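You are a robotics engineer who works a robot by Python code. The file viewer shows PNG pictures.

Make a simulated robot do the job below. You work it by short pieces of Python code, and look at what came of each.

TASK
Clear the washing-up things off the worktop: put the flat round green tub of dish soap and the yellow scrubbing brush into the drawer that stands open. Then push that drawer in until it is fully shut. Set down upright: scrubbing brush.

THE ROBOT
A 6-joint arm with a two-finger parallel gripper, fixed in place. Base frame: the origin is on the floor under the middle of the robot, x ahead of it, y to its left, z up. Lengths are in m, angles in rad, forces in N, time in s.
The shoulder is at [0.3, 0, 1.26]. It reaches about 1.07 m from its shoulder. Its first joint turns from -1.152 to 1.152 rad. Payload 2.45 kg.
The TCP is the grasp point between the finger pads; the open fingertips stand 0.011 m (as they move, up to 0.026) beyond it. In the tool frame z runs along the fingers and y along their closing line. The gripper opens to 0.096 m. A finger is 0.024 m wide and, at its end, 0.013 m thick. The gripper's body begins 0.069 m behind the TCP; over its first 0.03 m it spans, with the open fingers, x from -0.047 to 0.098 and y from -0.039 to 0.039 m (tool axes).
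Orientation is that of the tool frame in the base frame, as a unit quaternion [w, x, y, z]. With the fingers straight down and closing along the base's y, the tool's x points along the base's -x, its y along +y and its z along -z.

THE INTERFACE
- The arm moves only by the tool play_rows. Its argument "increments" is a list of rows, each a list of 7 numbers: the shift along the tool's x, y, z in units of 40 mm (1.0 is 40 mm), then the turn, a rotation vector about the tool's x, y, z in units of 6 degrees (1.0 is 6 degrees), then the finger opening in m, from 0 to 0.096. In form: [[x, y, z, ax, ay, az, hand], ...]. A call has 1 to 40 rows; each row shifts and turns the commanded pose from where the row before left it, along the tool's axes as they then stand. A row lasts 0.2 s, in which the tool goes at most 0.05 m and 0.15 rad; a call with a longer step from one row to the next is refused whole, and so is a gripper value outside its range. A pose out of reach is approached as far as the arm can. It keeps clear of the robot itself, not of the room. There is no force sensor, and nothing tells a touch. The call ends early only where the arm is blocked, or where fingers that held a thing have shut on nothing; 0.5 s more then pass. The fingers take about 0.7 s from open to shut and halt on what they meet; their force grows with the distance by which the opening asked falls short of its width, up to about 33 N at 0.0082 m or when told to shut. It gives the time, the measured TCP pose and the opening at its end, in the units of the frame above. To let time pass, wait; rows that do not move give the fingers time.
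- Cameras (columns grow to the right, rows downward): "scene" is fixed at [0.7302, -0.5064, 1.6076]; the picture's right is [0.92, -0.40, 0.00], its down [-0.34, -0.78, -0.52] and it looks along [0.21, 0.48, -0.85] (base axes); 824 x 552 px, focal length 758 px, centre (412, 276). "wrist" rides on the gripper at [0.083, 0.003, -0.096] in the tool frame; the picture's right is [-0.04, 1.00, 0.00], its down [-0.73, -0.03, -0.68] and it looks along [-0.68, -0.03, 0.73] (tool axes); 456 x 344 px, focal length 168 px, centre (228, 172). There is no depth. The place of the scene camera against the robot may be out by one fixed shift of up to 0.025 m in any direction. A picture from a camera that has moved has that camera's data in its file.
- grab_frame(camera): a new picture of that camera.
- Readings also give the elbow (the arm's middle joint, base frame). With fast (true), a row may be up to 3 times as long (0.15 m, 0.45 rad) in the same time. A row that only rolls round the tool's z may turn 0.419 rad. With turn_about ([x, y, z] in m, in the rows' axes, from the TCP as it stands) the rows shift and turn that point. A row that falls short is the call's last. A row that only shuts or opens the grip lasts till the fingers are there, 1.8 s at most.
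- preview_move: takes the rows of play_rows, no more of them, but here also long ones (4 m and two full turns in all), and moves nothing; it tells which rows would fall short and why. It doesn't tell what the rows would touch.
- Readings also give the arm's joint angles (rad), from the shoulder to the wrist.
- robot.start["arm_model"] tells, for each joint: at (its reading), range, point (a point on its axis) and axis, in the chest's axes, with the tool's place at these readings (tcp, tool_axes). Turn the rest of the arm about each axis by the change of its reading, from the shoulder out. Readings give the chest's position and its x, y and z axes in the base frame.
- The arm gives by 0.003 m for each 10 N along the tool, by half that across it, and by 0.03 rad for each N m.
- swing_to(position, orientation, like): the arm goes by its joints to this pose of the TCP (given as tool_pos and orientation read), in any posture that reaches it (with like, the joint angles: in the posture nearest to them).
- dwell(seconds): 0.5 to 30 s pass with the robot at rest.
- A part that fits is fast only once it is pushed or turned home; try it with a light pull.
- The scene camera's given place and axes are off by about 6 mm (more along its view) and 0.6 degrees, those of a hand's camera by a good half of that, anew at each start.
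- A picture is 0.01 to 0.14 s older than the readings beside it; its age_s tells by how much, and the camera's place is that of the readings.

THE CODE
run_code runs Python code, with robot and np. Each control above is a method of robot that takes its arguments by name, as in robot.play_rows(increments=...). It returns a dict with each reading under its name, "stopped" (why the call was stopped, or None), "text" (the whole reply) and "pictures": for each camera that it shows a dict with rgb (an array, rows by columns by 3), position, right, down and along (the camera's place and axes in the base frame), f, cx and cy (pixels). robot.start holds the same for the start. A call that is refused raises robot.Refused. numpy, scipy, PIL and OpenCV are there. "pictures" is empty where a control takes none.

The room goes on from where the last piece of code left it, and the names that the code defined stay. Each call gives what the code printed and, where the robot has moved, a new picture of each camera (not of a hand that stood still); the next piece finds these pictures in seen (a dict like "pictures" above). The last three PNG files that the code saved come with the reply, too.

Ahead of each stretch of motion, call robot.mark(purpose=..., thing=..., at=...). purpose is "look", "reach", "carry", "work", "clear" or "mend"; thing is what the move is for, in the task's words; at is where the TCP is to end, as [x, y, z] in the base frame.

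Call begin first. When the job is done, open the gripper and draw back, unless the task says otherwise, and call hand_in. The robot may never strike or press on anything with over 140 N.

Request:
begin()

```text
The code runs in /workdir/runs/start0.
time_s: 0.0
tool_pos: [0.7551, 0.5625, 0.8834]
orientation: [-0.001, 0.0, 1.0, -0.002]
finger_gap: 0.0958
joint angles: [-0.892, 0.796, 0.0, 1.21, 0.0, -2.005, 0.892]
elbow: [0.5191, 0.2682, 0.9746]
chest position: [0.3012, 0.0013, 1.2593]
chest axes: [[1.0, 0.0, -0.0018], [0.0, 1.0, -0.0011], [0.0018, 0.0011, 1.0]]
at 0 s; pictures: scene, wrist
```

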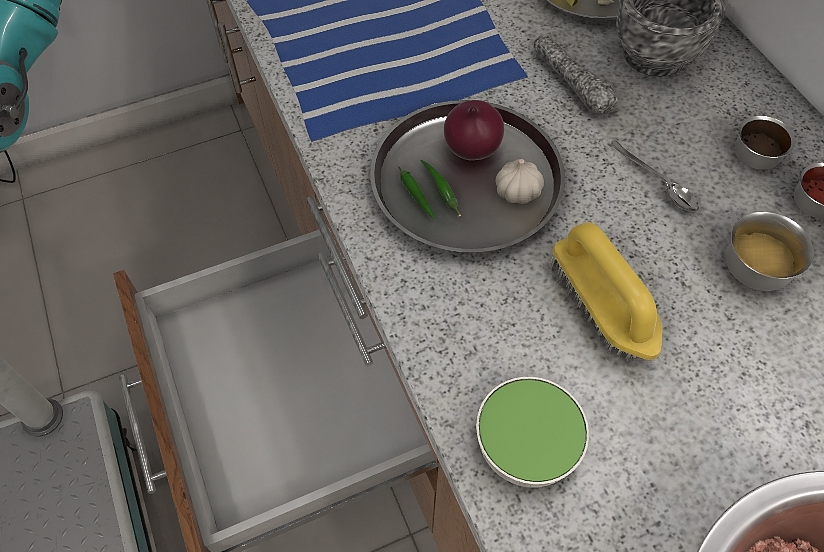

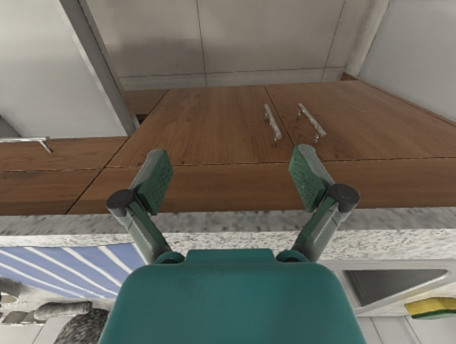

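```python
s=robot.start
print({k:v for k,v in s.items() if k!='pictures'})
for c,p in s['pictures'].items():
    print(c,{k:v for k,v in p.items() if k!='rgb'},p['rgb'].shape)
from PIL import Image
im=Image.fromarray(s['pictures']['scene']['rgb'])
im.resize((1648,1104),Image.LANCZOS).save('scene.png')
Image.fromarray(s['pictures']['wrist']['rgb']).resize((1368,1032),Image.LANCZOS).save('wrist.png')
print([m for m in dir(robot) if not m.startswith('_')])
```

```text
{'stopped': None, 'text': 'time_s: 0.0\ntool_pos: [0.7551, 0.5625, 0.8834]\norientation: [-0.001, 0.0, 1.0, -0.002]\nfinger_gap: 0.0958\njoint angles: [-0.892, 0.796, 0.0, 1.21, 0.0, -2.005, 0.892]\nelbow: [0.5191, 0.2682, 0.9746]\nchest position: [0.3012, 0.0013, 1.2593]\nchest axes: [[1.0, 0.0, -0.0018], [0.0, 1.0, -0.0011], [0.0018, 0.0011, 1.0]]', 'time_s': 0.0, 'tool_pos': [0.7551, 0.5625, 0.8834], 'orientation': [-0.001, 0.0, 1.0, -0.002], 'finger_gap': 0.0958, 'joint angles': [-0.892, 0.796, 0.0, 1.21, 0.0, -2.005, 0.892], 'elbow': [0.5191, 0.2682, 0.9746], 'chest position': [0.3012, 0.0013, 1.2593], 'chest axes': [[1.0, 0.0, -0.0018], [0.0, 1.0, -0.0011], [0.0018, 0.0011, 1.0]], 'arm_model': {'at': [-0.89221, 0.79639, 0.0, 1.20969, -0.0007, -2.00538, 0.89204], 'range': [[-1.11701, 1.11701], [-1.46608, 2.16421], [0.0, 0.0], [0.03491, 2.56563], [-2.86234, 2.86234], [-2.00713, 2.00713], [-3.00197, 3.00197]], 'point': [[-0.0025, -0.0014, 0.1009], [-0.0023, -0.0013, 0.0009], [0.0578, 0.0731, -0.0923], [0.216, 0.269, -0.2804], [0.2987, 0.3717, -0.2641], [0.4513, 0.5611, -0.1504], [0.4515, 0.5612, -0.2204]], 'axis': [[0.0018, 0.0011, -1.0], [0.7785, -0.6277, 0.0008], [0.0, 0.0, 0.0], [0.7785, -0.6277, 0.0008], [0.5684, 0.7055, 0.4234], [0.7783, -0.6279, 0.0014], [0.0027, 0.0011, -1.0]], 'slides': [False, False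, False, False, False, False, False], 'tcp': [0.4519, 0.5613, -0.372], 'tool_axes': [[-1.0, 0.0, -0.0027], [0.0, 1.0, 0.0011], [0.0027, 0.0011, -1.0]]}}
scene {'position': array([ 0.7302, -0.5064,  1.6076]), 'right': array([ 0.9165, -0.3999,  0.    ]), 'down': array([-0.3409, -0.7813, -0.5229]), 'along': array([ 0.2091,  0.4792, -0.8524]), 'f': 758.3, 'cx': 412.0, 'cy': 276.0, 'age_s': 0.048} (552, 824, 3)
wrist {'position': array([0.6723, 0.5678, 0.979 ]), 'right': array([ 0.0402,  0.9992, -0.002 ]), 'down': array([ 0.7349, -0.0281,  0.6776]), 'along': array([ 0.677 , -0.0287, -0.7354]), 'f': 168.5, 'cx': 228.0, 'cy': 172.0, 'age_s': 0.039} (344, 456, 3)
['Refused', 'start']
at 0 s; pictures: scene.png, wrist.png
```

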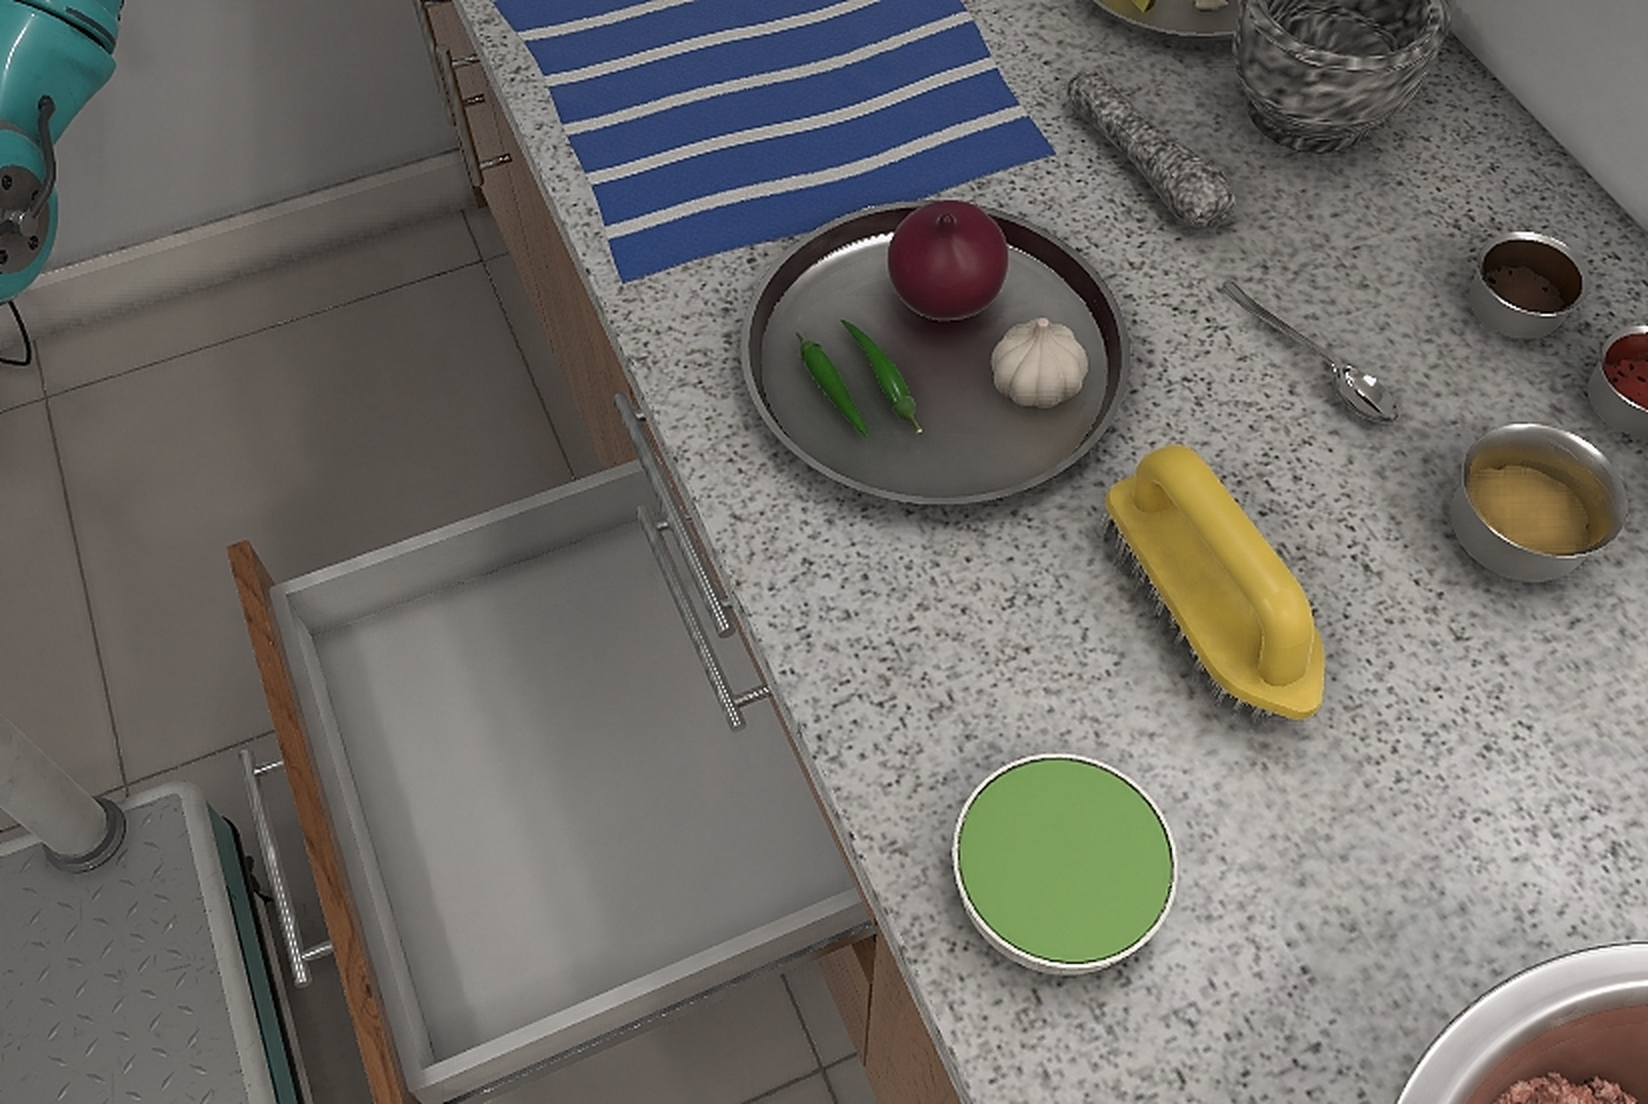

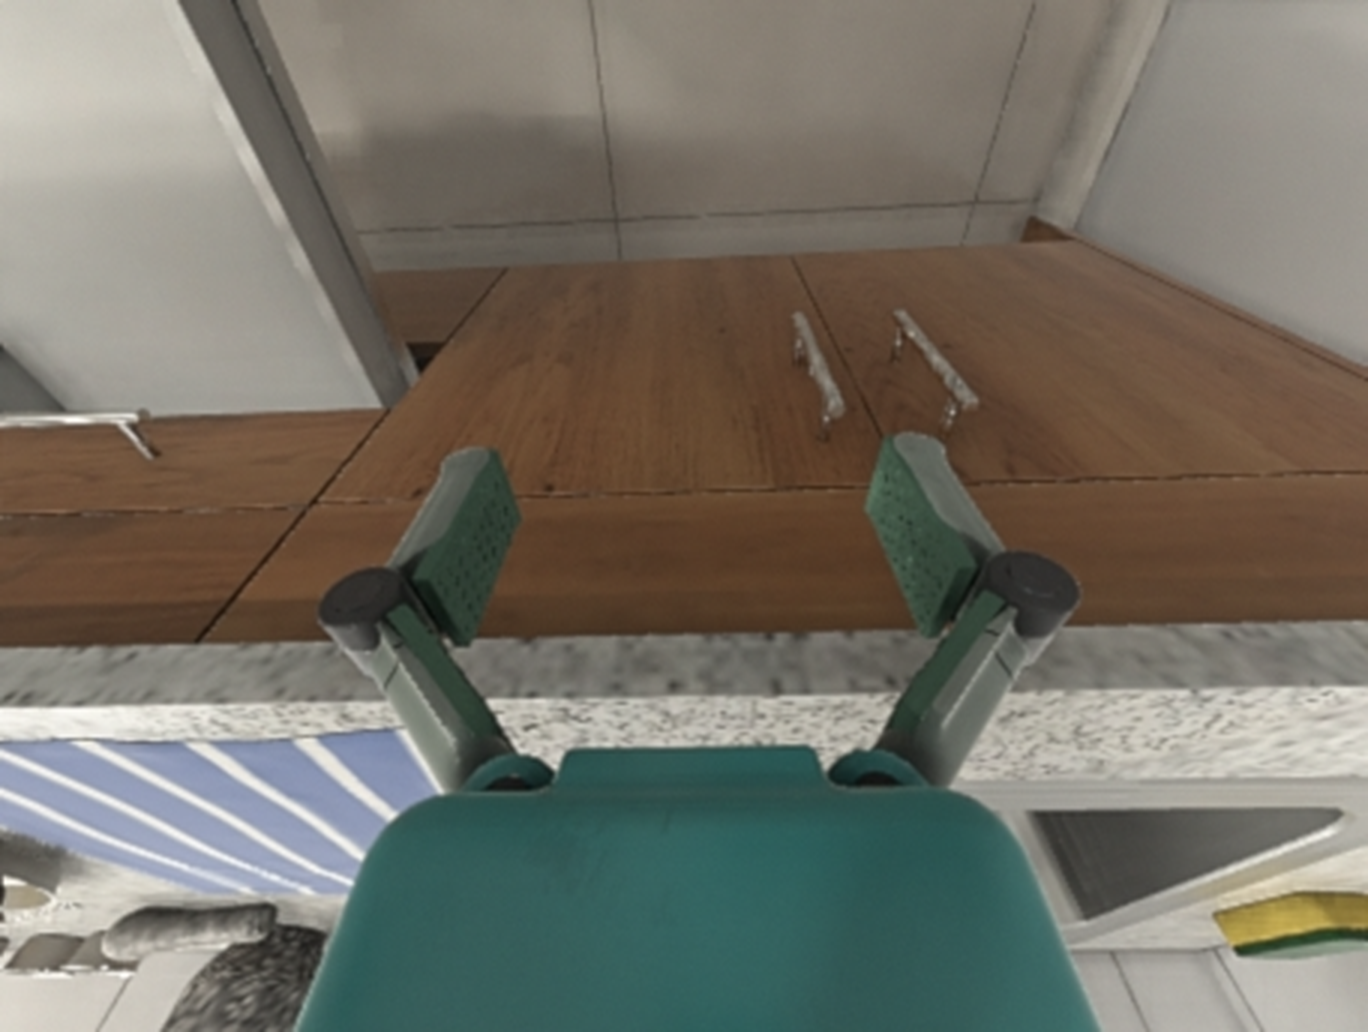

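```python
from scipy.spatial.transform import Rotation as Rot
S0=s['pictures']['scene']; W0=s['pictures']['wrist']
def ray(P,u,v):
    d=P['along']+P['right']*(u-P['cx'])/P['f']+P['down']*(v-P['cy'])/P['f']
    return np.array(P['position']),d/np.linalg.norm(d)
def onpl(P,u,v,val,ax=2):
    o,d=ray(P,u,v); return o+d*(val-o[ax])/d[ax]
def proj(P,X):
    r=np.array(X)-P['position']; z=r@P['along']
    return np.array([P['cx']+P['f']*(r@P['right'])/z,P['cy']+P['f']*(r@P['down'])/z])
def tri(*obs):
    A=np.zeros((3,3));b=np.zeros(3);rs=[]
    for P,u,v in obs:
        o,d=ray(P,u,v);M=np.eye(3)-np.outer(d,d);A+=M;b+=M@o;rs.append((o,M))
    X=np.linalg.solve(A,b)
    return X.round(4),[round(float(np.linalg.norm(M@(X-o))),4) for o,M in rs]
def crop(P,box,k,name):
    im=Image.fromarray(P['rgb']).crop(box); im=im.resize((im.width*k,im.height*k),Image.BICUBIC); im.save(name)
# worktop edge
for u,v in [(228,0),(311,178),(484,552)]:
    print([onpl(S0,u,v,z).round(3) for z in (0.85,0.9,0.95)])
for u,v in [(10,235),(228,231.5),(450,228)]:
    print([onpl(W0,u,v,z).round(3) for z in (0.85,0.9,0.95)])
crop(S0,(200,0,420,180),6,'a.png')
crop(W0,(0,220,180,344),7,'b.png')
crop(S0,(280,170,460,400),6,'c.png')
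```

```text
[array([0.857, 0.478, 0.85 ]), array([0.849, 0.413, 0.9  ]), array([0.84 , 0.348, 0.95 ])]
[array([0.857, 0.105, 0.85 ]), array([0.848, 0.065, 0.9  ]), array([0.84 , 0.024, 0.95 ])]
[array([ 0.855, -0.392,  0.85 ]), array([ 0.847, -0.4  ,  0.9  ]), array([ 0.839, -0.407,  0.95 ])]
[array([0.914, 0.209, 0.85 ]), array([0.821, 0.348, 0.9  ]), array([0.727, 0.487, 0.95 ])]
[array([0.916, 0.558, 0.85 ]), array([0.821, 0.562, 0.9  ]), array([0.727, 0.566, 0.95 ])]
[array([0.917, 0.889, 0.85 ]), array([0.822, 0.765, 0.9  ]), array([0.727, 0.64 , 0.95 ])]
at 0 s; pictures: a.png, b.png, c.png
```

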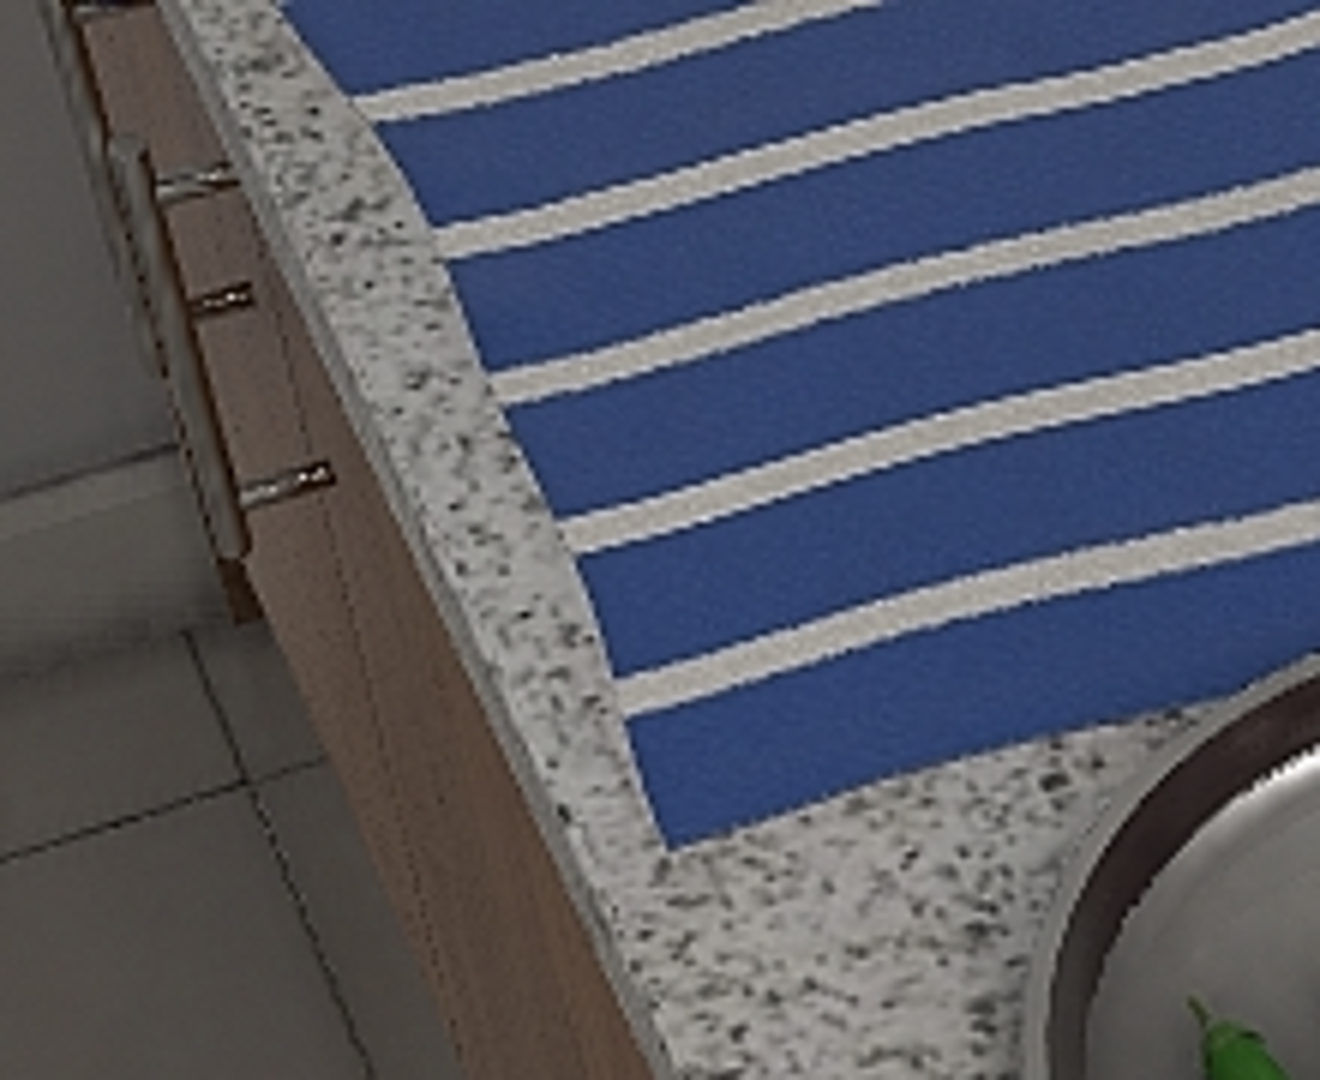

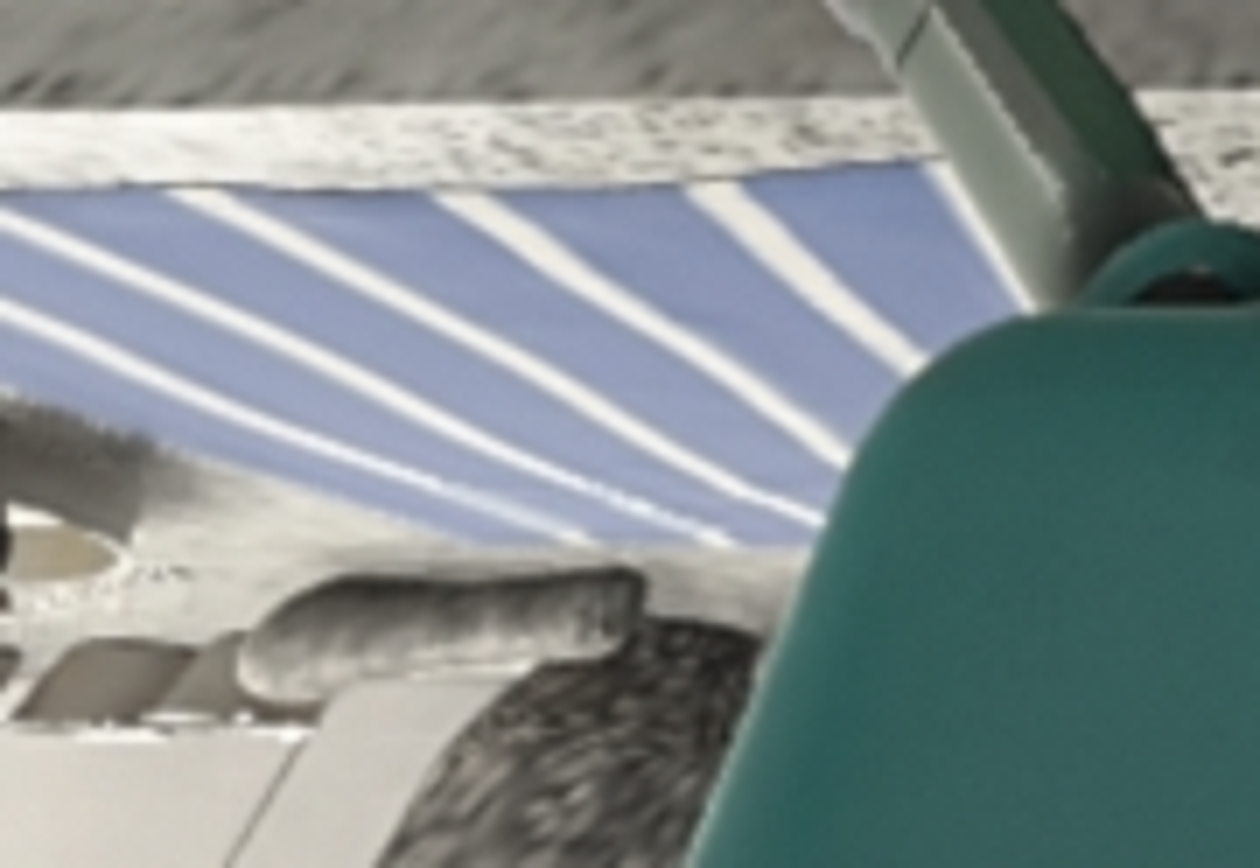

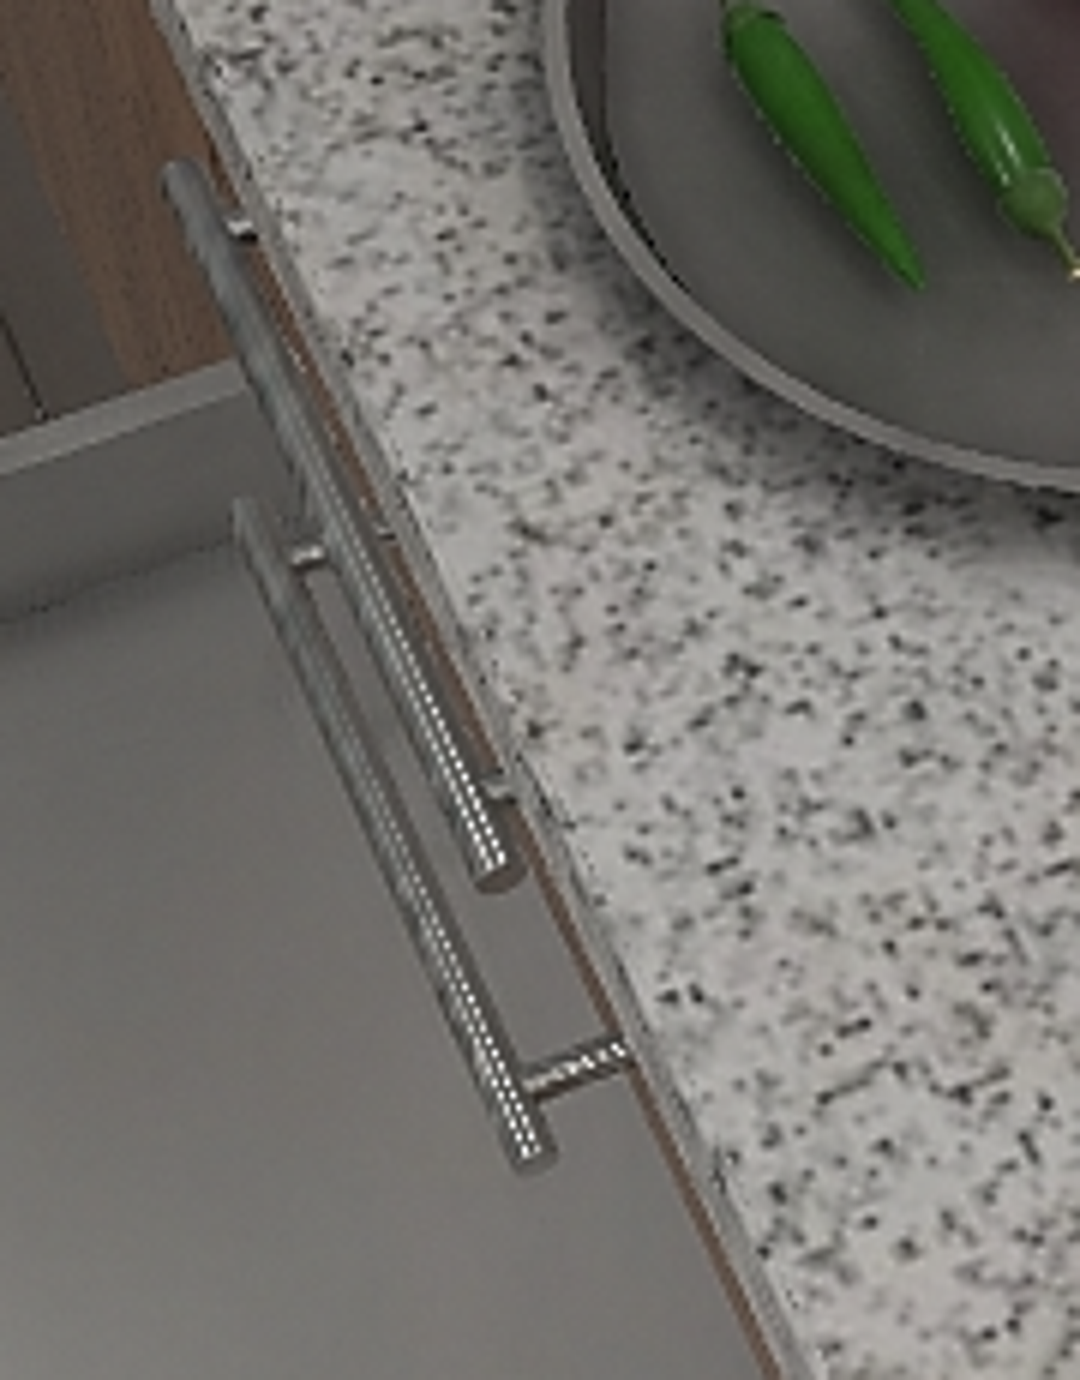

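```python
for a,b in [((282.8,65),(27,247)),((273.3,40.8),(66,247.9)),((260.3,18.3),(101.4,246))]:
    print(tri((S0,*a),(W0,*b)))
print('floor tile',onpl(S0,241,130.5,0),onpl(W0,205.3,72.7,0))
print('floor tile',onpl(S0,23,198.5,0),onpl(S0,62.5,393,0),onpl(W0,325,67.3,0))
# cabinet front lines in wrist
for xf in (0.86,0.87,0.88):
    print(xf,[onpl(W0,u/3,v/3,xf,0).round(3) for u,v in [(200,640),(315,503),(390,408),(445,343),(508,267),(152,457)]])
# drawer in scene
for z in (0.45,0.5,0.55):
    print(z,[onpl(S0,u/2,v/2,z).round(3) for u,v in [(288,598),(640,470),(432,1065),(855,890),(230,545),(248,541)]])
for z in (0.885,0.92):
    print('tub',[onpl(S0,u/2,v/2,z).round(3) for u,v in [(953,860),(1179,865),(1063,753),(1070,970)]])
    print('brush',[onpl(S0,u/2,v/2,z).round(3) for u,v in [(1107,495),(1310,716),(1225,675),(1325,650)]])
crop(S0,(520,200,700,380),7,'a.png')
crop(S0,(450,350,620,510),7,'b.png')
crop(S0,(90,220,460,552),4,'c.png')
```

```text
(array([0.8862, 0.2863, 0.8787]), [0.0042, 0.0042])
(array([0.8895, 0.338 , 0.8787]), [0.0047, 0.0047])
(array([0.8863, 0.3892, 0.8789]), [0.0041, 0.0041])
floor tile [ 8.75204263e-01  1.03114025e+00 -2.22044605e-16] [0.87811433 0.44115848 0.        ]
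floor tile [0.27502997 1.03125221 0.        ] [0.27205998 0.42907269 0.        ] [0.87823436 1.04476075 0.        ]
0.86 [array([0.86 , 0.34 , 0.849]), array([0.86 , 0.342, 0.755]), array([0.86 , 0.34 , 0.647]), array([0.86 , 0.341, 0.533]), array([0.86 , 0.342, 0.313]), array([0.86 , 0.2  , 0.701])]
0.87 [array([0.87 , 0.328, 0.842]), array([0.87 , 0.33 , 0.743]), array([0.87 , 0.327, 0.629]), array([0.87 , 0.329, 0.509]), array([0.87 , 0.33 , 0.277]), array([0.87 , 0.18 , 0.686])]
0.88 [array([0.88 , 0.316, 0.835]), array([0.88 , 0.318, 0.731]), array([0.88 , 0.315, 0.611]), array([0.88 , 0.317, 0.485]), array([0.88 , 0.317, 0.242]), array([0.88 , 0.16 , 0.672])]
0.45 [array([0.563, 0.289, 0.45 ]), array([0.894, 0.294, 0.45 ]), array([ 0.569, -0.148,  0.45 ]), array([ 0.912, -0.152,  0.45 ]), array([0.528, 0.364, 0.45 ]), array([0.544, 0.362, 0.45 ])]
0.5 [array([0.571, 0.255, 0.5  ]), array([0.887, 0.26 , 0.5  ]), array([ 0.576, -0.164,  0.5  ]), array([ 0.904, -0.167,  0.5  ]), array([0.537, 0.327, 0.5  ]), array([0.552, 0.325, 0.5  ])]
0.55 [array([0.578, 0.221, 0.55 ]), array([0.879, 0.225, 0.55 ]), array([ 0.583, -0.179,  0.55 ]), array([ 0.896, -0.182,  0.55 ]), array([0.546, 0.289, 0.55 ]), array([0.56 , 0.287, 0.55 ])]
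tub [array([ 0.894, -0.29 ,  0.885]), array([ 0.996, -0.338,  0.885]), array([ 0.972, -0.261,  0.885]), array([ 0.921, -0.362,  0.885])]
brush [array([ 1.071, -0.13 ,  0.885]), array([ 1.101, -0.294,  0.885]), array([ 1.072, -0.256,  0.885]), array([ 1.13 , -0.265,  0.885])]
tub [array([ 0.886, -0.301,  0.92 ]), array([ 0.983, -0.346,  0.92 ]), array([ 0.96 , -0.273,  0.92 ]), array([ 0.912, -0.369,  0.92 ])]
brush [array([ 1.055, -0.148,  0.92 ]), array([ 1.083, -0.305,  0.92 ]), array([ 1.056, -0.268,  0.92 ]), array([ 1.11 , -0.276,  0.92 ])]
at 0 s; pictures: a.png, b.png, c.png
```

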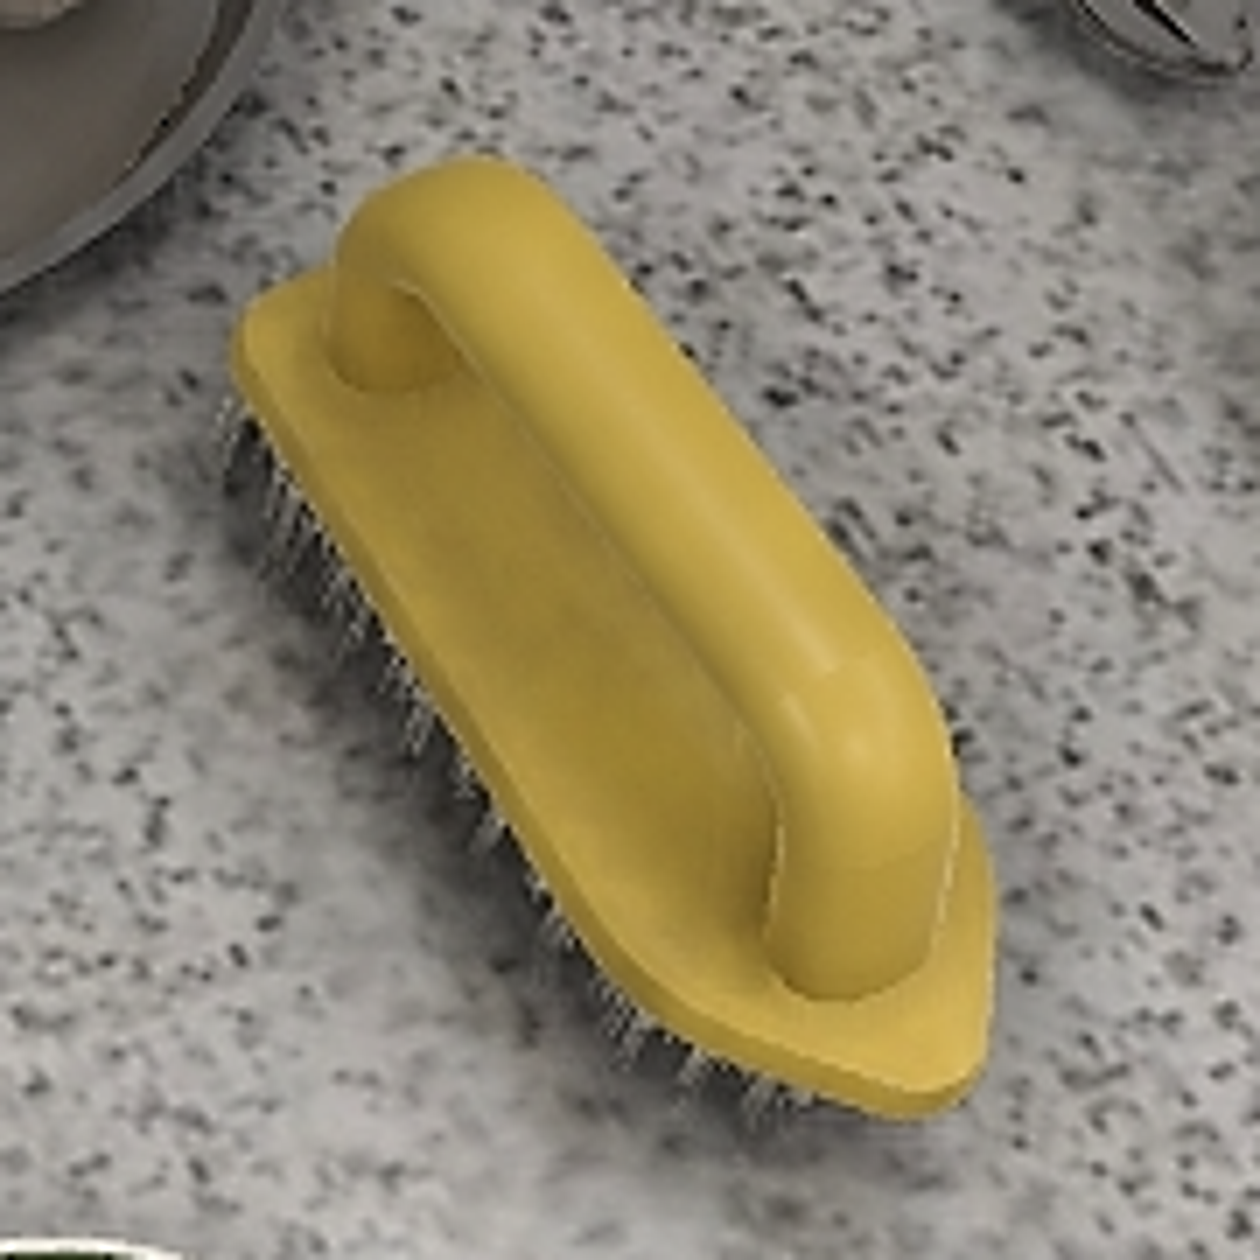

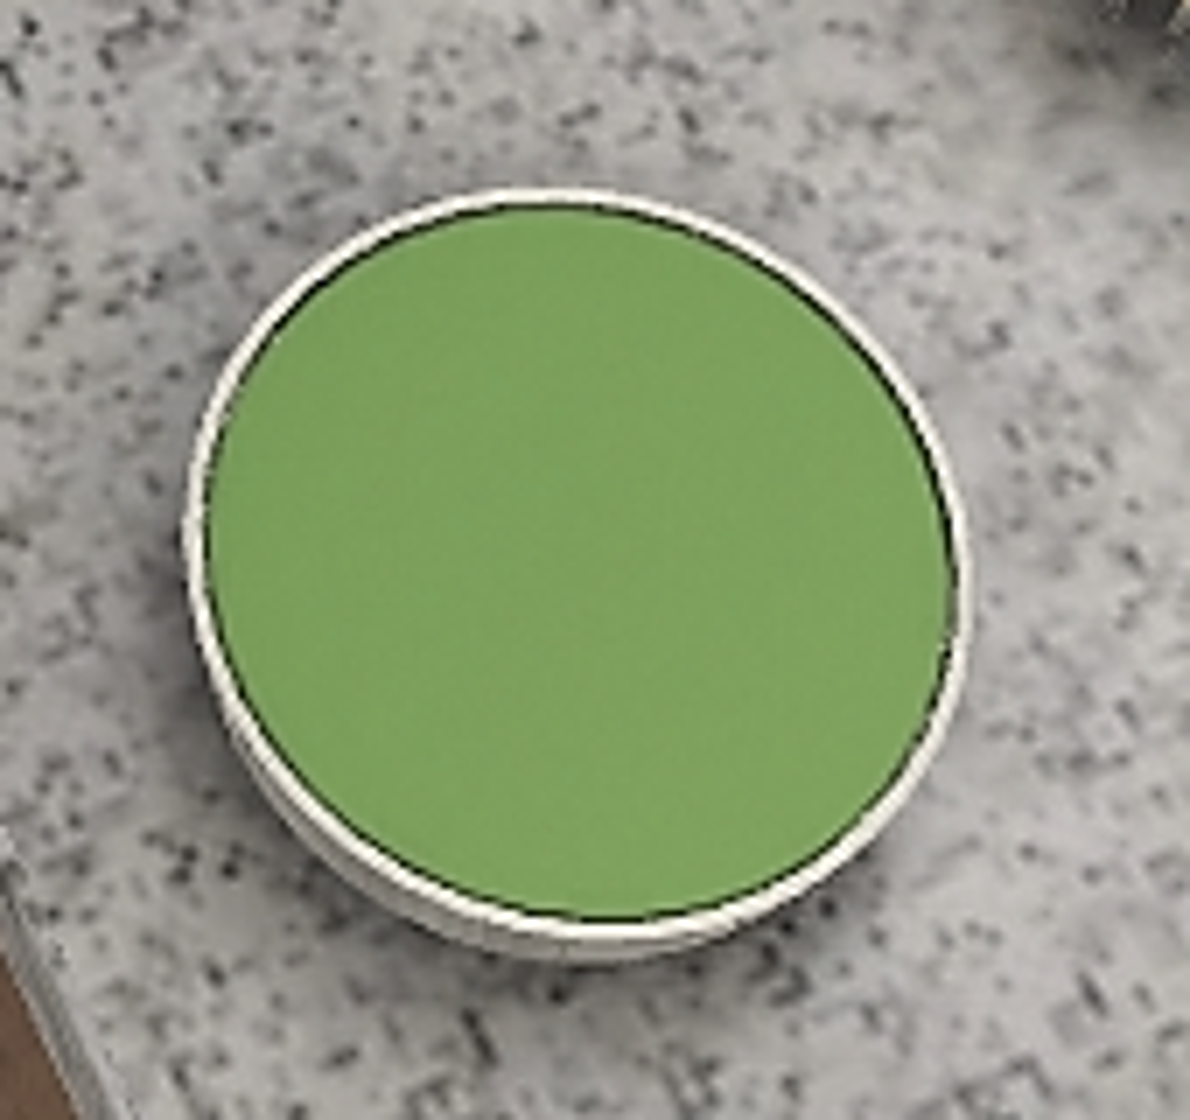

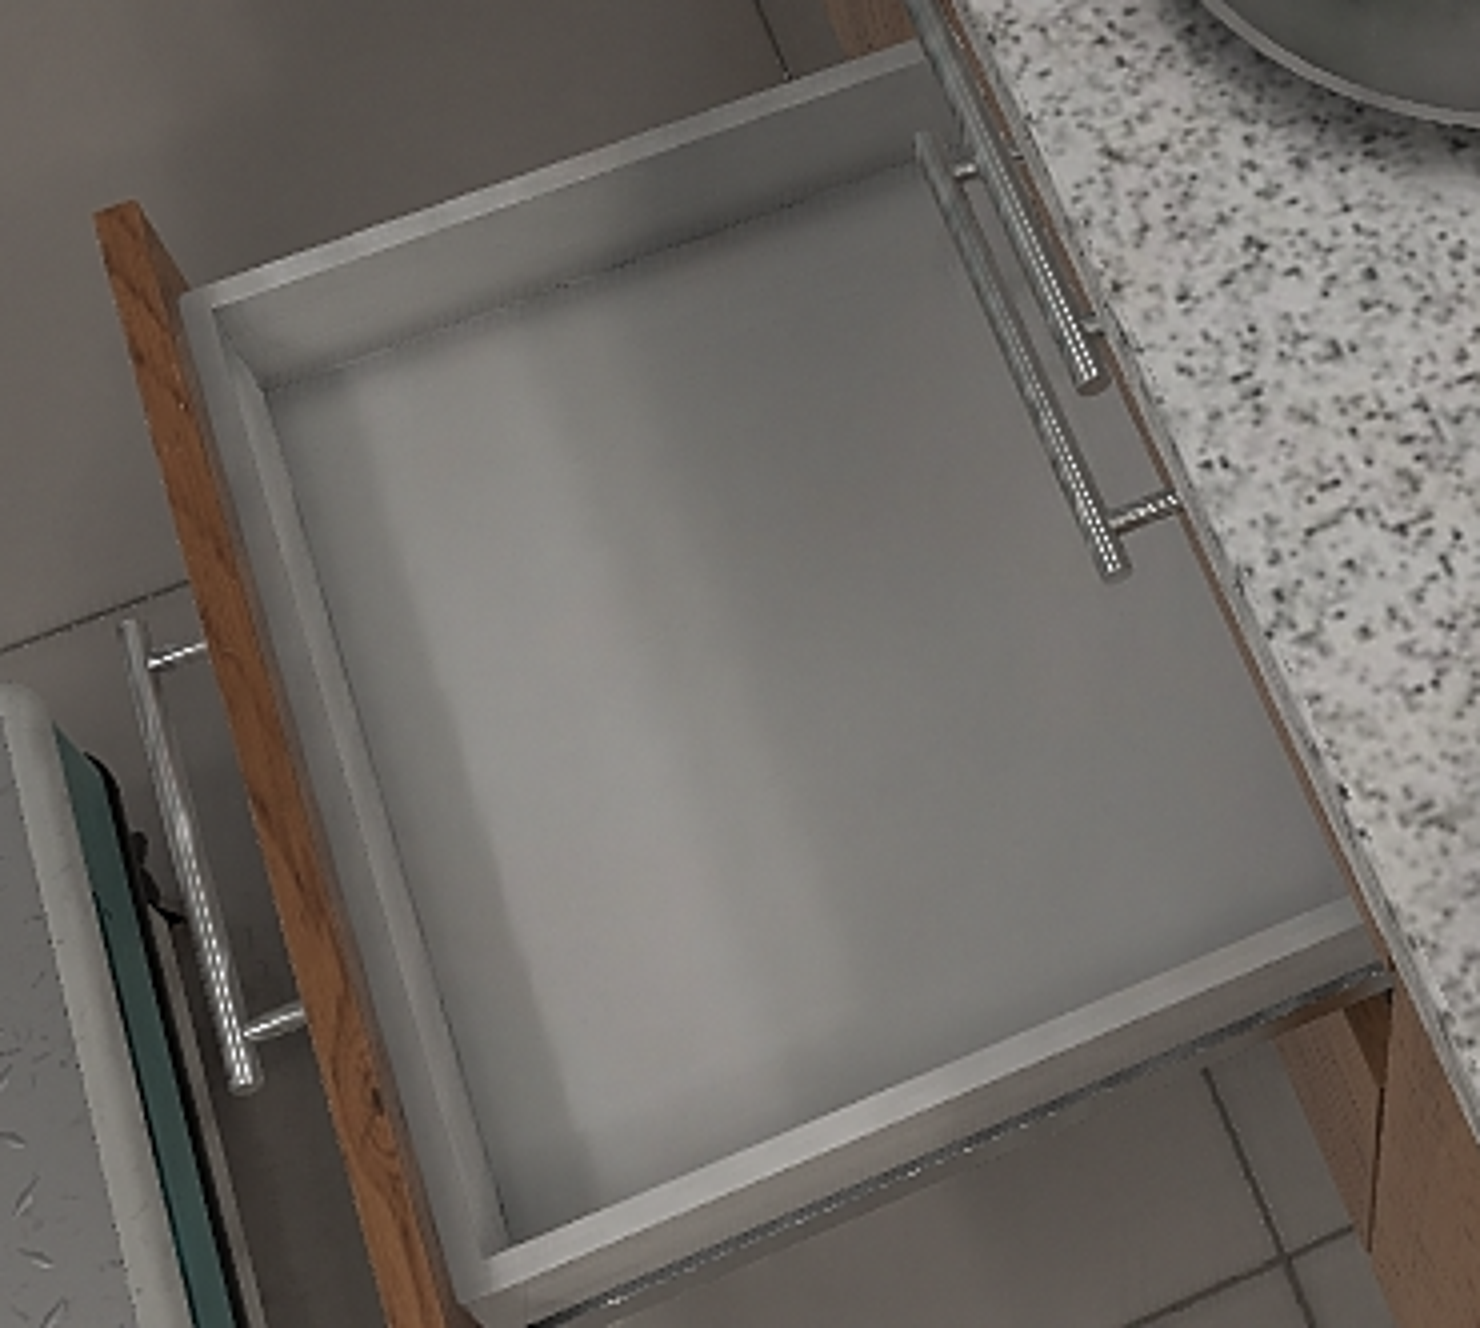

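```python
from scipy.optimize import least_squares
from scipy.interpolate import PchipInterpolator, CubicSpline
from scipy.spatial.transform import Slerp, RotationSpline
import cv2
from scipy.ndimage import map_coordinates
AM=s['arm_model']; CP=np.array(s['chest position']); CA=np.array(s['chest axes']).T
q0=np.array(AM['at']); RG=np.array(AM['range']); IDX=[0,1,3,4,5,6]
def fk(q,full=False):
    R=np.eye(3);t=np.zeros(3);pts=[]
    for i in range(7):
        p=np.array(AM['point'][i]);pts.append(CP+CA@(R@p+t))
        if i==2: continue
        Ri=Rot.from_rotvec(np.array(AM['axis'][i])*(q[i]-q0[i])).as_matrix()
        t=R@(p-Ri@p)+t;R=R@Ri
    P=CP+CA@(R@np.array(AM['tcp'])+t);Rt=CA@R@np.array(AM['tool_axes']).T
    return (P,Rt,pts) if full else (P,Rt)
def ik(P,R,qi):
    R=R.as_matrix() if isinstance(R,Rot) else R
    def f(x):
        q=np.zeros(7);q[IDX]=x;p,r=fk(q)
        return np.r_[p-P,0.2*Rot.from_matrix(r@R.T).as_rotvec()]
    o=least_squares(f,np.array(qi)[IDX]);q=np.zeros(7);q[IDX]=o.x
    return q,np.linalg.norm(o.fun)
def Q(o): return Rot.from_quat([o[1],o[2],o[3],o[0]])
DOWN=Rot.from_matrix(np.diag([-1.,1,-1]))
def ori(az=0,tilt=0,roll=0):
    # fingers lean by tilt from straight down toward azimuth az; roll about tool z
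    return Rot.from_euler('z',az,degrees=True)*Rot.from_euler('y',-tilt,degrees=True)*DOWN*Rot.from_euler('z',roll,degrees=True)
class St: pass
st=St(); st.p=np.array(s['tool_pos']); st.R=Q(s['orientation']); st.g=0.096; st.q=np.array(s['joint angles'])
def path(wps,v=0.04,w=0.13,ease=(True,True)):
    P=np.array([st.p]+[np.array(x[0],float) for x in wps]);Rs=Rot.concatenate([st.R]+[x[1] for x in wps]);G=[st.g]+[x[2] for x in wps]
    d=[max(np.linalg.norm(P[i+1]-P[i])/v,(Rs[i].inv()*Rs[i+1]).magnitude()/w,0.3) for i in range(len(wps))]
    T=np.r_[0,np.cumsum(d)];fp=PchipInterpolator(T,P)
    qs=Rs.as_quat()
    for i in range(1,len(qs)):
        if qs[i]@qs[i-1]<0: qs[i]*=-1
    fq=PchipInterpolator(T,qs);fr=lambda t:Rot.from_quat(fq(t))
    tt=np.linspace(0,T[-1],600);pp=fp(tt);rr=fr(tt)
    ds=np.maximum(np.linalg.norm(np.diff(pp,axis=0),axis=1)/v,(rr[:-1].inv()*rr[1:]).magnitude()/w)+1e-9
    S=np.r_[0,np.cumsum(ds)];n=max(1,int(np.ceil(S[-1])))
    while True:
        k=np.arange(n);sp=np.ones(n)
        if ease[0]: sp=np.minimum(sp,(k+1)*0.4)
        if ease[1]: sp=np.minimum(sp,(n-k)*0.35)
        if sp.sum()>=S[-1]: break
        n+=1
    t=np.interp(np.cumsum(sp)/sp.sum()*S[-1],S,tt)
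    return [(fp(x),fr(x),float(np.interp(x,T,G))) for x in t]
def rows(poses):
    p,R=st.p,st.R;out=[]
    for P,Rn,g in poses:
        out.append([*map(float,R.inv().apply(P-p)/0.04),*map(float,(R.inv()*Rn).as_rotvec()/np.radians(6)),round(min(0.096,max(0,g)),4)]);p,R=P,Rn
    return out
def check(poses,every=1,q=None):
    q=st.q if q is None else q
    for i,(P,R,g) in enumerate(poses):
        qn,e=ik(P,R,q);m=np.minimum(qn-RG[:,0],RG[:,1]-qn)[IDX].min();dq=np.abs(qn-q).max();q=qn
        if i%every==0 or i==len(poses)-1 or m<0.02:
            pts=fk(q,True)[2];print(i,np.round(P,3),'q',q[IDX].round(2),'marg %.2f dq %.2f e %.3f'%(m,dq,e),'elb',pts[3].round(2),'wr',pts[5].round(2))
    return q
LOG=[]
def play(poses):
    r=robot.play_rows(increments=rows(poses));LOG.append(r)
    st.p,st.R,st.g=np.array(poses[-1][0]),poses[-1][1],poses[-1][2];st.q=np.array(r['joint angles'])
    print(r['text']);print('stopped',r['stopped'],'err',(np.array(r['tool_pos'])-st.p).round(4),(Q(r['orientation'])*st.R.inv()).as_rotvec().round(3))
    return r
np.set_printoptions(suppress=True,linewidth=160)
# green disc outline in the scene picture
def green_outline(P,k=4):
    im=cv2.resize(P['rgb'],None,fx=k,fy=k,interpolation=cv2.INTER_CUBIC).astype(int)
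    m=((im[...,1]-im[...,2]>30)&(im[...,1]-im[...,0]>14)).astype(np.uint8)
    cs,_=cv2.findContours(m,cv2.RETR_EXTERNAL,cv2.CHAIN_APPROX_NONE);c=max(cs,key=cv2.contourArea)[:,0]
    return (c+0.5)/k
def circ(P,pts,z):
    X=np.array([onpl(P,u,v,z)[:2] for u,v in pts])
    o=least_squares(lambda c:np.linalg.norm(X-c[:2],axis=1)-c[2],[*X.mean(0),0.05],loss='soft_l1',f_scale=0.001);return o.x.round(4),o.fun.std().round(4)
g0=green_outline(S0)[::10]
for z in (0.9,0.91,0.92): print(z,circ(S0,g0,z))
ps=path([((0.76,0.30,0.915),ori(20,14,20),0.096),((0.78,0.0,0.935),ori(0,28,0),0.08),((0.82,-0.24,0.95),ori(-10,20,-10),0.07)],v=0.045)
check(ps,2);print(robot.preview_move(increments=rows(ps))['text'])
```

```text
0.9 (array([ 0.9416, -0.3155,  0.0515]), np.float64(0.0001))
0.91 (array([ 0.9386, -0.3182,  0.0508]), np.float64(0.0001))
0.92 (array([ 0.9356, -0.3209,  0.05  ]), np.float64(0.0001))
0 [0.755 0.545 0.886] q [-0.88  0.76  1.28 -0.01 -2.02  0.87] marg -0.02 dq 0.07 e 0.000 elb [0.51 0.26 0.97] wr [0.75 0.54 1.11]
1 [0.755 0.51  0.891] q [-0.85  0.69  1.43 -0.02 -2.07  0.84] marg -0.06 dq 0.15 e 0.000 elb [0.51 0.24 0.94] wr [0.75 0.5  1.11]
2 [0.756 0.466 0.897] q [-0.8   0.61  1.59 -0.03 -2.11  0.79] marg -0.10 dq 0.16 e 0.000 elb [0.5  0.21 0.92] wr [0.74 0.46 1.12]
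3 [0.757 0.422 0.902] q [-0.76  0.54  1.73 -0.05 -2.13  0.73] marg -0.13 dq 0.14 e 0.000 elb [0.49 0.18 0.9 ] wr [0.73 0.41 1.12]
4 [0.758 0.378 0.907] q [-0.71  0.48  1.85 -0.06 -2.16  0.67] marg -0.15 dq 0.12 e 0.000 elb [0.48 0.16 0.88] wr [0.72 0.36 1.13]
5 [0.759 0.334 0.912] q [-0.65  0.42  1.96 -0.07 -2.17  0.61] marg -0.16 dq 0.11 e 0.000 elb [0.47 0.13 0.87] wr [0.71 0.32 1.13]
6 [0.76  0.289 0.916] q [-0.59  0.37  2.05 -0.08 -2.18  0.54] marg -0.17 dq 0.09 e 0.000 elb [0.47 0.11 0.86] wr [0.71 0.27 1.13]
7 [0.762 0.245 0.919] q [-0.52  0.32  2.14 -0.09 -2.17  0.46] marg -0.16 dq 0.08 e 0.000 elb [0.46 0.09 0.85] wr [0.7  0.23 1.13]
8 [0.764 0.201 0.923] q [-0.44  0.28  2.21 -0.1  -2.15  0.38] marg -0.15 dq 0.08 e 0.000 elb [0.44 0.07 0.84] wr [0.69 0.19 1.13]
9 [0.767 0.157 0.925] q [-0.36  0.24  2.27 -0.1  -2.12  0.29] marg -0.12 dq 0.08 e 0.000 elb [0.43 0.05 0.84] wr [0.68 0.15 1.13]
10 [0.77  0.113 0.928] q [-0.27  0.2   2.32 -0.09 -2.09  0.21] marg -0.09 dq 0.09 e 0.000 elb [0.42 0.03 0.83] wr [0.68 0.1  1.13]
11 [0.774 0.069 0.931] q [-0.17  0.18  2.35 -0.06 -2.07  0.13] marg -0.06 dq 0.10 e 0.000 elb [0.42 0.02 0.83] wr [0.67 0.06 1.13]
12 [0.778 0.024 0.933] q [-0.06  0.17  2.36 -0.02 -2.05  0.04] marg -0.04 dq 0.11 e 0.000 elb [0.42 0.01 0.83] wr [0.67 0.02 1.13]
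13 [ 0.782 -0.02   0.936] q [ 0.05  0.18  2.35  0.02 -2.05 -0.03] marg -0.04 dq 0.11 e 0.000 elb [ 0.42 -0.01  0.83] wr [ 0.68 -0.02  1.13]
14 [ 0.788 -0.064  0.939] q [ 0.15  0.21  2.33  0.06 -2.06 -0.11] marg -0.05 dq 0.11 e 0.000 elb [ 0.43 -0.02  0.83] wr [ 0.69 -0.06  1.14]
15 [ 0.794 -0.107  0.942] q [ 0.25  0.25  2.28  0.1  -2.08 -0.18] marg -0.07 dq 0.10 e 0.000 elb [ 0.44 -0.04  0.84] wr [ 0.7  -0.1   1.14]
16 [ 0.802 -0.151  0.945] q [ 0.33  0.3   2.22  0.12 -2.1  -0.25] marg -0.09 dq 0.08 e 0.000 elb [ 0.46 -0.06  0.85] wr [ 0.71 -0.14  1.15]
17 [ 0.811 -0.194  0.947] q [ 0.41  0.36  2.14  0.13 -2.12 -0.32] marg -0.11 dq 0.08 e 0.000 elb [ 0.48 -0.08  0.86] wr [ 0.73 -0.18  1.15]
18 [ 0.817 -0.225  0.949] q [ 0.45  0.41  2.08  0.12 -2.13 -0.37] marg -0.12 dq 0.07 e 0.000 elb [ 0.49 -0.09  0.87] wr [ 0.74 -0.21  1.16]
19 [ 0.82 -0.24  0.95] q [ 0.47  0.43  2.04  0.12 -2.14 -0.39] marg -0.13 dq 0.04 e 0.000 elb [ 0.5  -0.1   0.87] wr [ 0.75 -0.23  1.16]
would fall short: row 1, 2, 3, 4, 5, 6, 7, 8, 9, 10, 11, 12, 13, 14, 15, 16, 17, 18, 19, 20 (row 1: joint 5 at its end (1 is at the shoulder); short by 0.01 m and 0.0 rad; no clear posture reaches the last pose from here; it does with the tool turned by [0.175, -0.175, 0.07] rad about the base axes)
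at 0 s; pictures: scene, wrist
```

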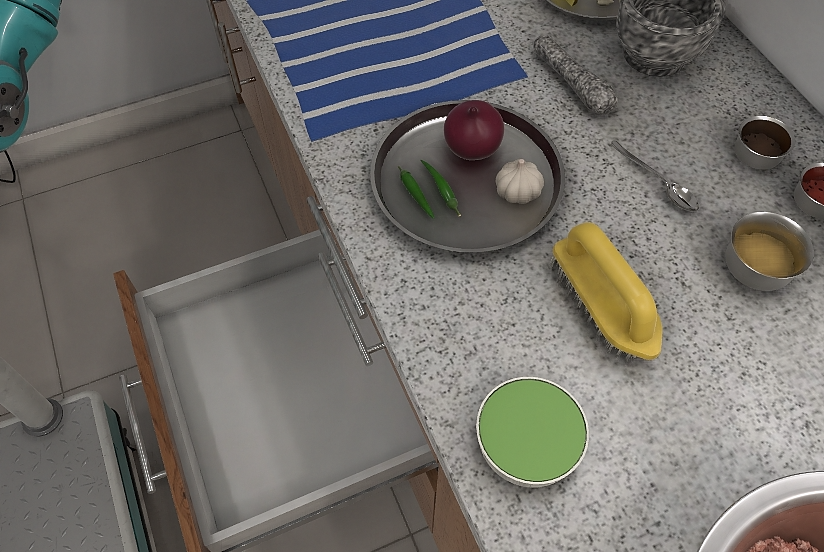

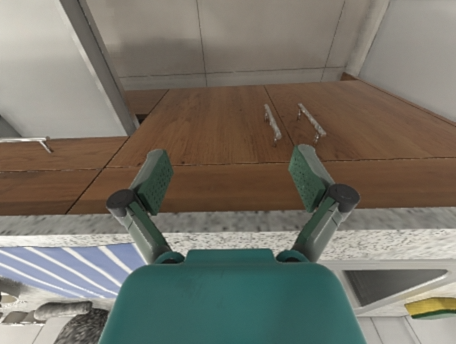

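```python
crop(W0,(0,0,180,170),7,'a.png')
ps=path([((0.775,0.46,0.905),ori(44,15,44)*Rot.from_euler('z',-10,degrees=True),0.096),((0.805,0.27,0.935),ori(28,30,14),0.09),((0.825,0.0,0.955),ori(0,37,0),0.07),((0.85,-0.22,0.965),ori(-18,31,-10),0.055)],v=0.045)
check(ps,2);print(robot.preview_move(increments=rows(ps))['text'])
```

```text
0 [0.758 0.549 0.886] q [-0.88  0.76  1.28 -0.   -2.    0.84] marg 0.00 dq 0.07 e 0.000 elb [0.51 0.26 0.97] wr [0.75 0.54 1.11]
1 [0.763 0.522 0.893] q [-0.84  0.69  1.43 -0.   -2.    0.76] marg 0.01 dq 0.16 e 0.000 elb [0.51 0.23 0.94] wr [0.75 0.5  1.11]
2 [0.771 0.481 0.901] q [-0.79  0.6   1.61  0.01 -1.99  0.64] marg 0.02 dq 0.18 e 0.000 elb [0.5  0.2  0.91] wr [0.74 0.45 1.12]
4 [0.787 0.395 0.917] q [-0.69  0.46  1.87 -0.03 -1.97  0.46] marg 0.03 dq 0.12 e 0.000 elb [0.48 0.15 0.88] wr [0.72 0.35 1.12]
6 [0.8   0.309 0.93 ] q [-0.56  0.36  2.06 -0.02 -1.93  0.31] marg 0.07 dq 0.09 e 0.000 elb [0.46 0.1  0.86] wr [0.71 0.26 1.13]
8 [0.809 0.222 0.94 ] q [-0.4   0.28  2.19  0.02 -1.91  0.18] marg 0.09 dq 0.08 e 0.000 elb [0.45 0.06 0.84] wr [0.7  0.17 1.13]
10 [0.816 0.134 0.947] q [-0.25  0.23  2.28  0.01 -1.9   0.11] marg 0.11 dq 0.08 e 0.000 elb [0.43 0.03 0.84] wr [0.69 0.1  1.13]
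12 [0.821 0.046 0.952] q [-0.09  0.2   2.32 -0.01 -1.88  0.04] marg 0.13 dq 0.08 e 0.000 elb [0.43 0.01 0.83] wr [0.69 0.04 1.13]
14 [ 0.829 -0.042  0.957] q [ 0.09  0.22  2.31  0.02 -1.89 -0.04] marg 0.12 dq 0.09 e 0.000 elb [ 0.44 -0.01  0.84] wr [ 0.7  -0.03  1.13]
16 [ 0.839 -0.13   0.962] q [ 0.25  0.29  2.23  0.05 -1.92 -0.13] marg 0.09 dq 0.08 e 0.000 elb [ 0.46 -0.04  0.85] wr [ 0.71 -0.11  1.14]
18 [ 0.848 -0.205  0.964] q [ 0.37  0.37  2.13  0.05 -1.95 -0.21] marg 0.06 dq 0.05 e 0.000 elb [ 0.49 -0.07  0.86] wr [ 0.74 -0.17  1.15]
19 [ 0.85  -0.22   0.965] q [ 0.4   0.39  2.1   0.05 -1.95 -0.23] marg 0.05 dq 0.03 e 0.000 elb [ 0.49 -0.08  0.86] wr [ 0.74 -0.18  1.15]
every row is in reach
at 0 s; pictures: scene, wrist, a.png
```

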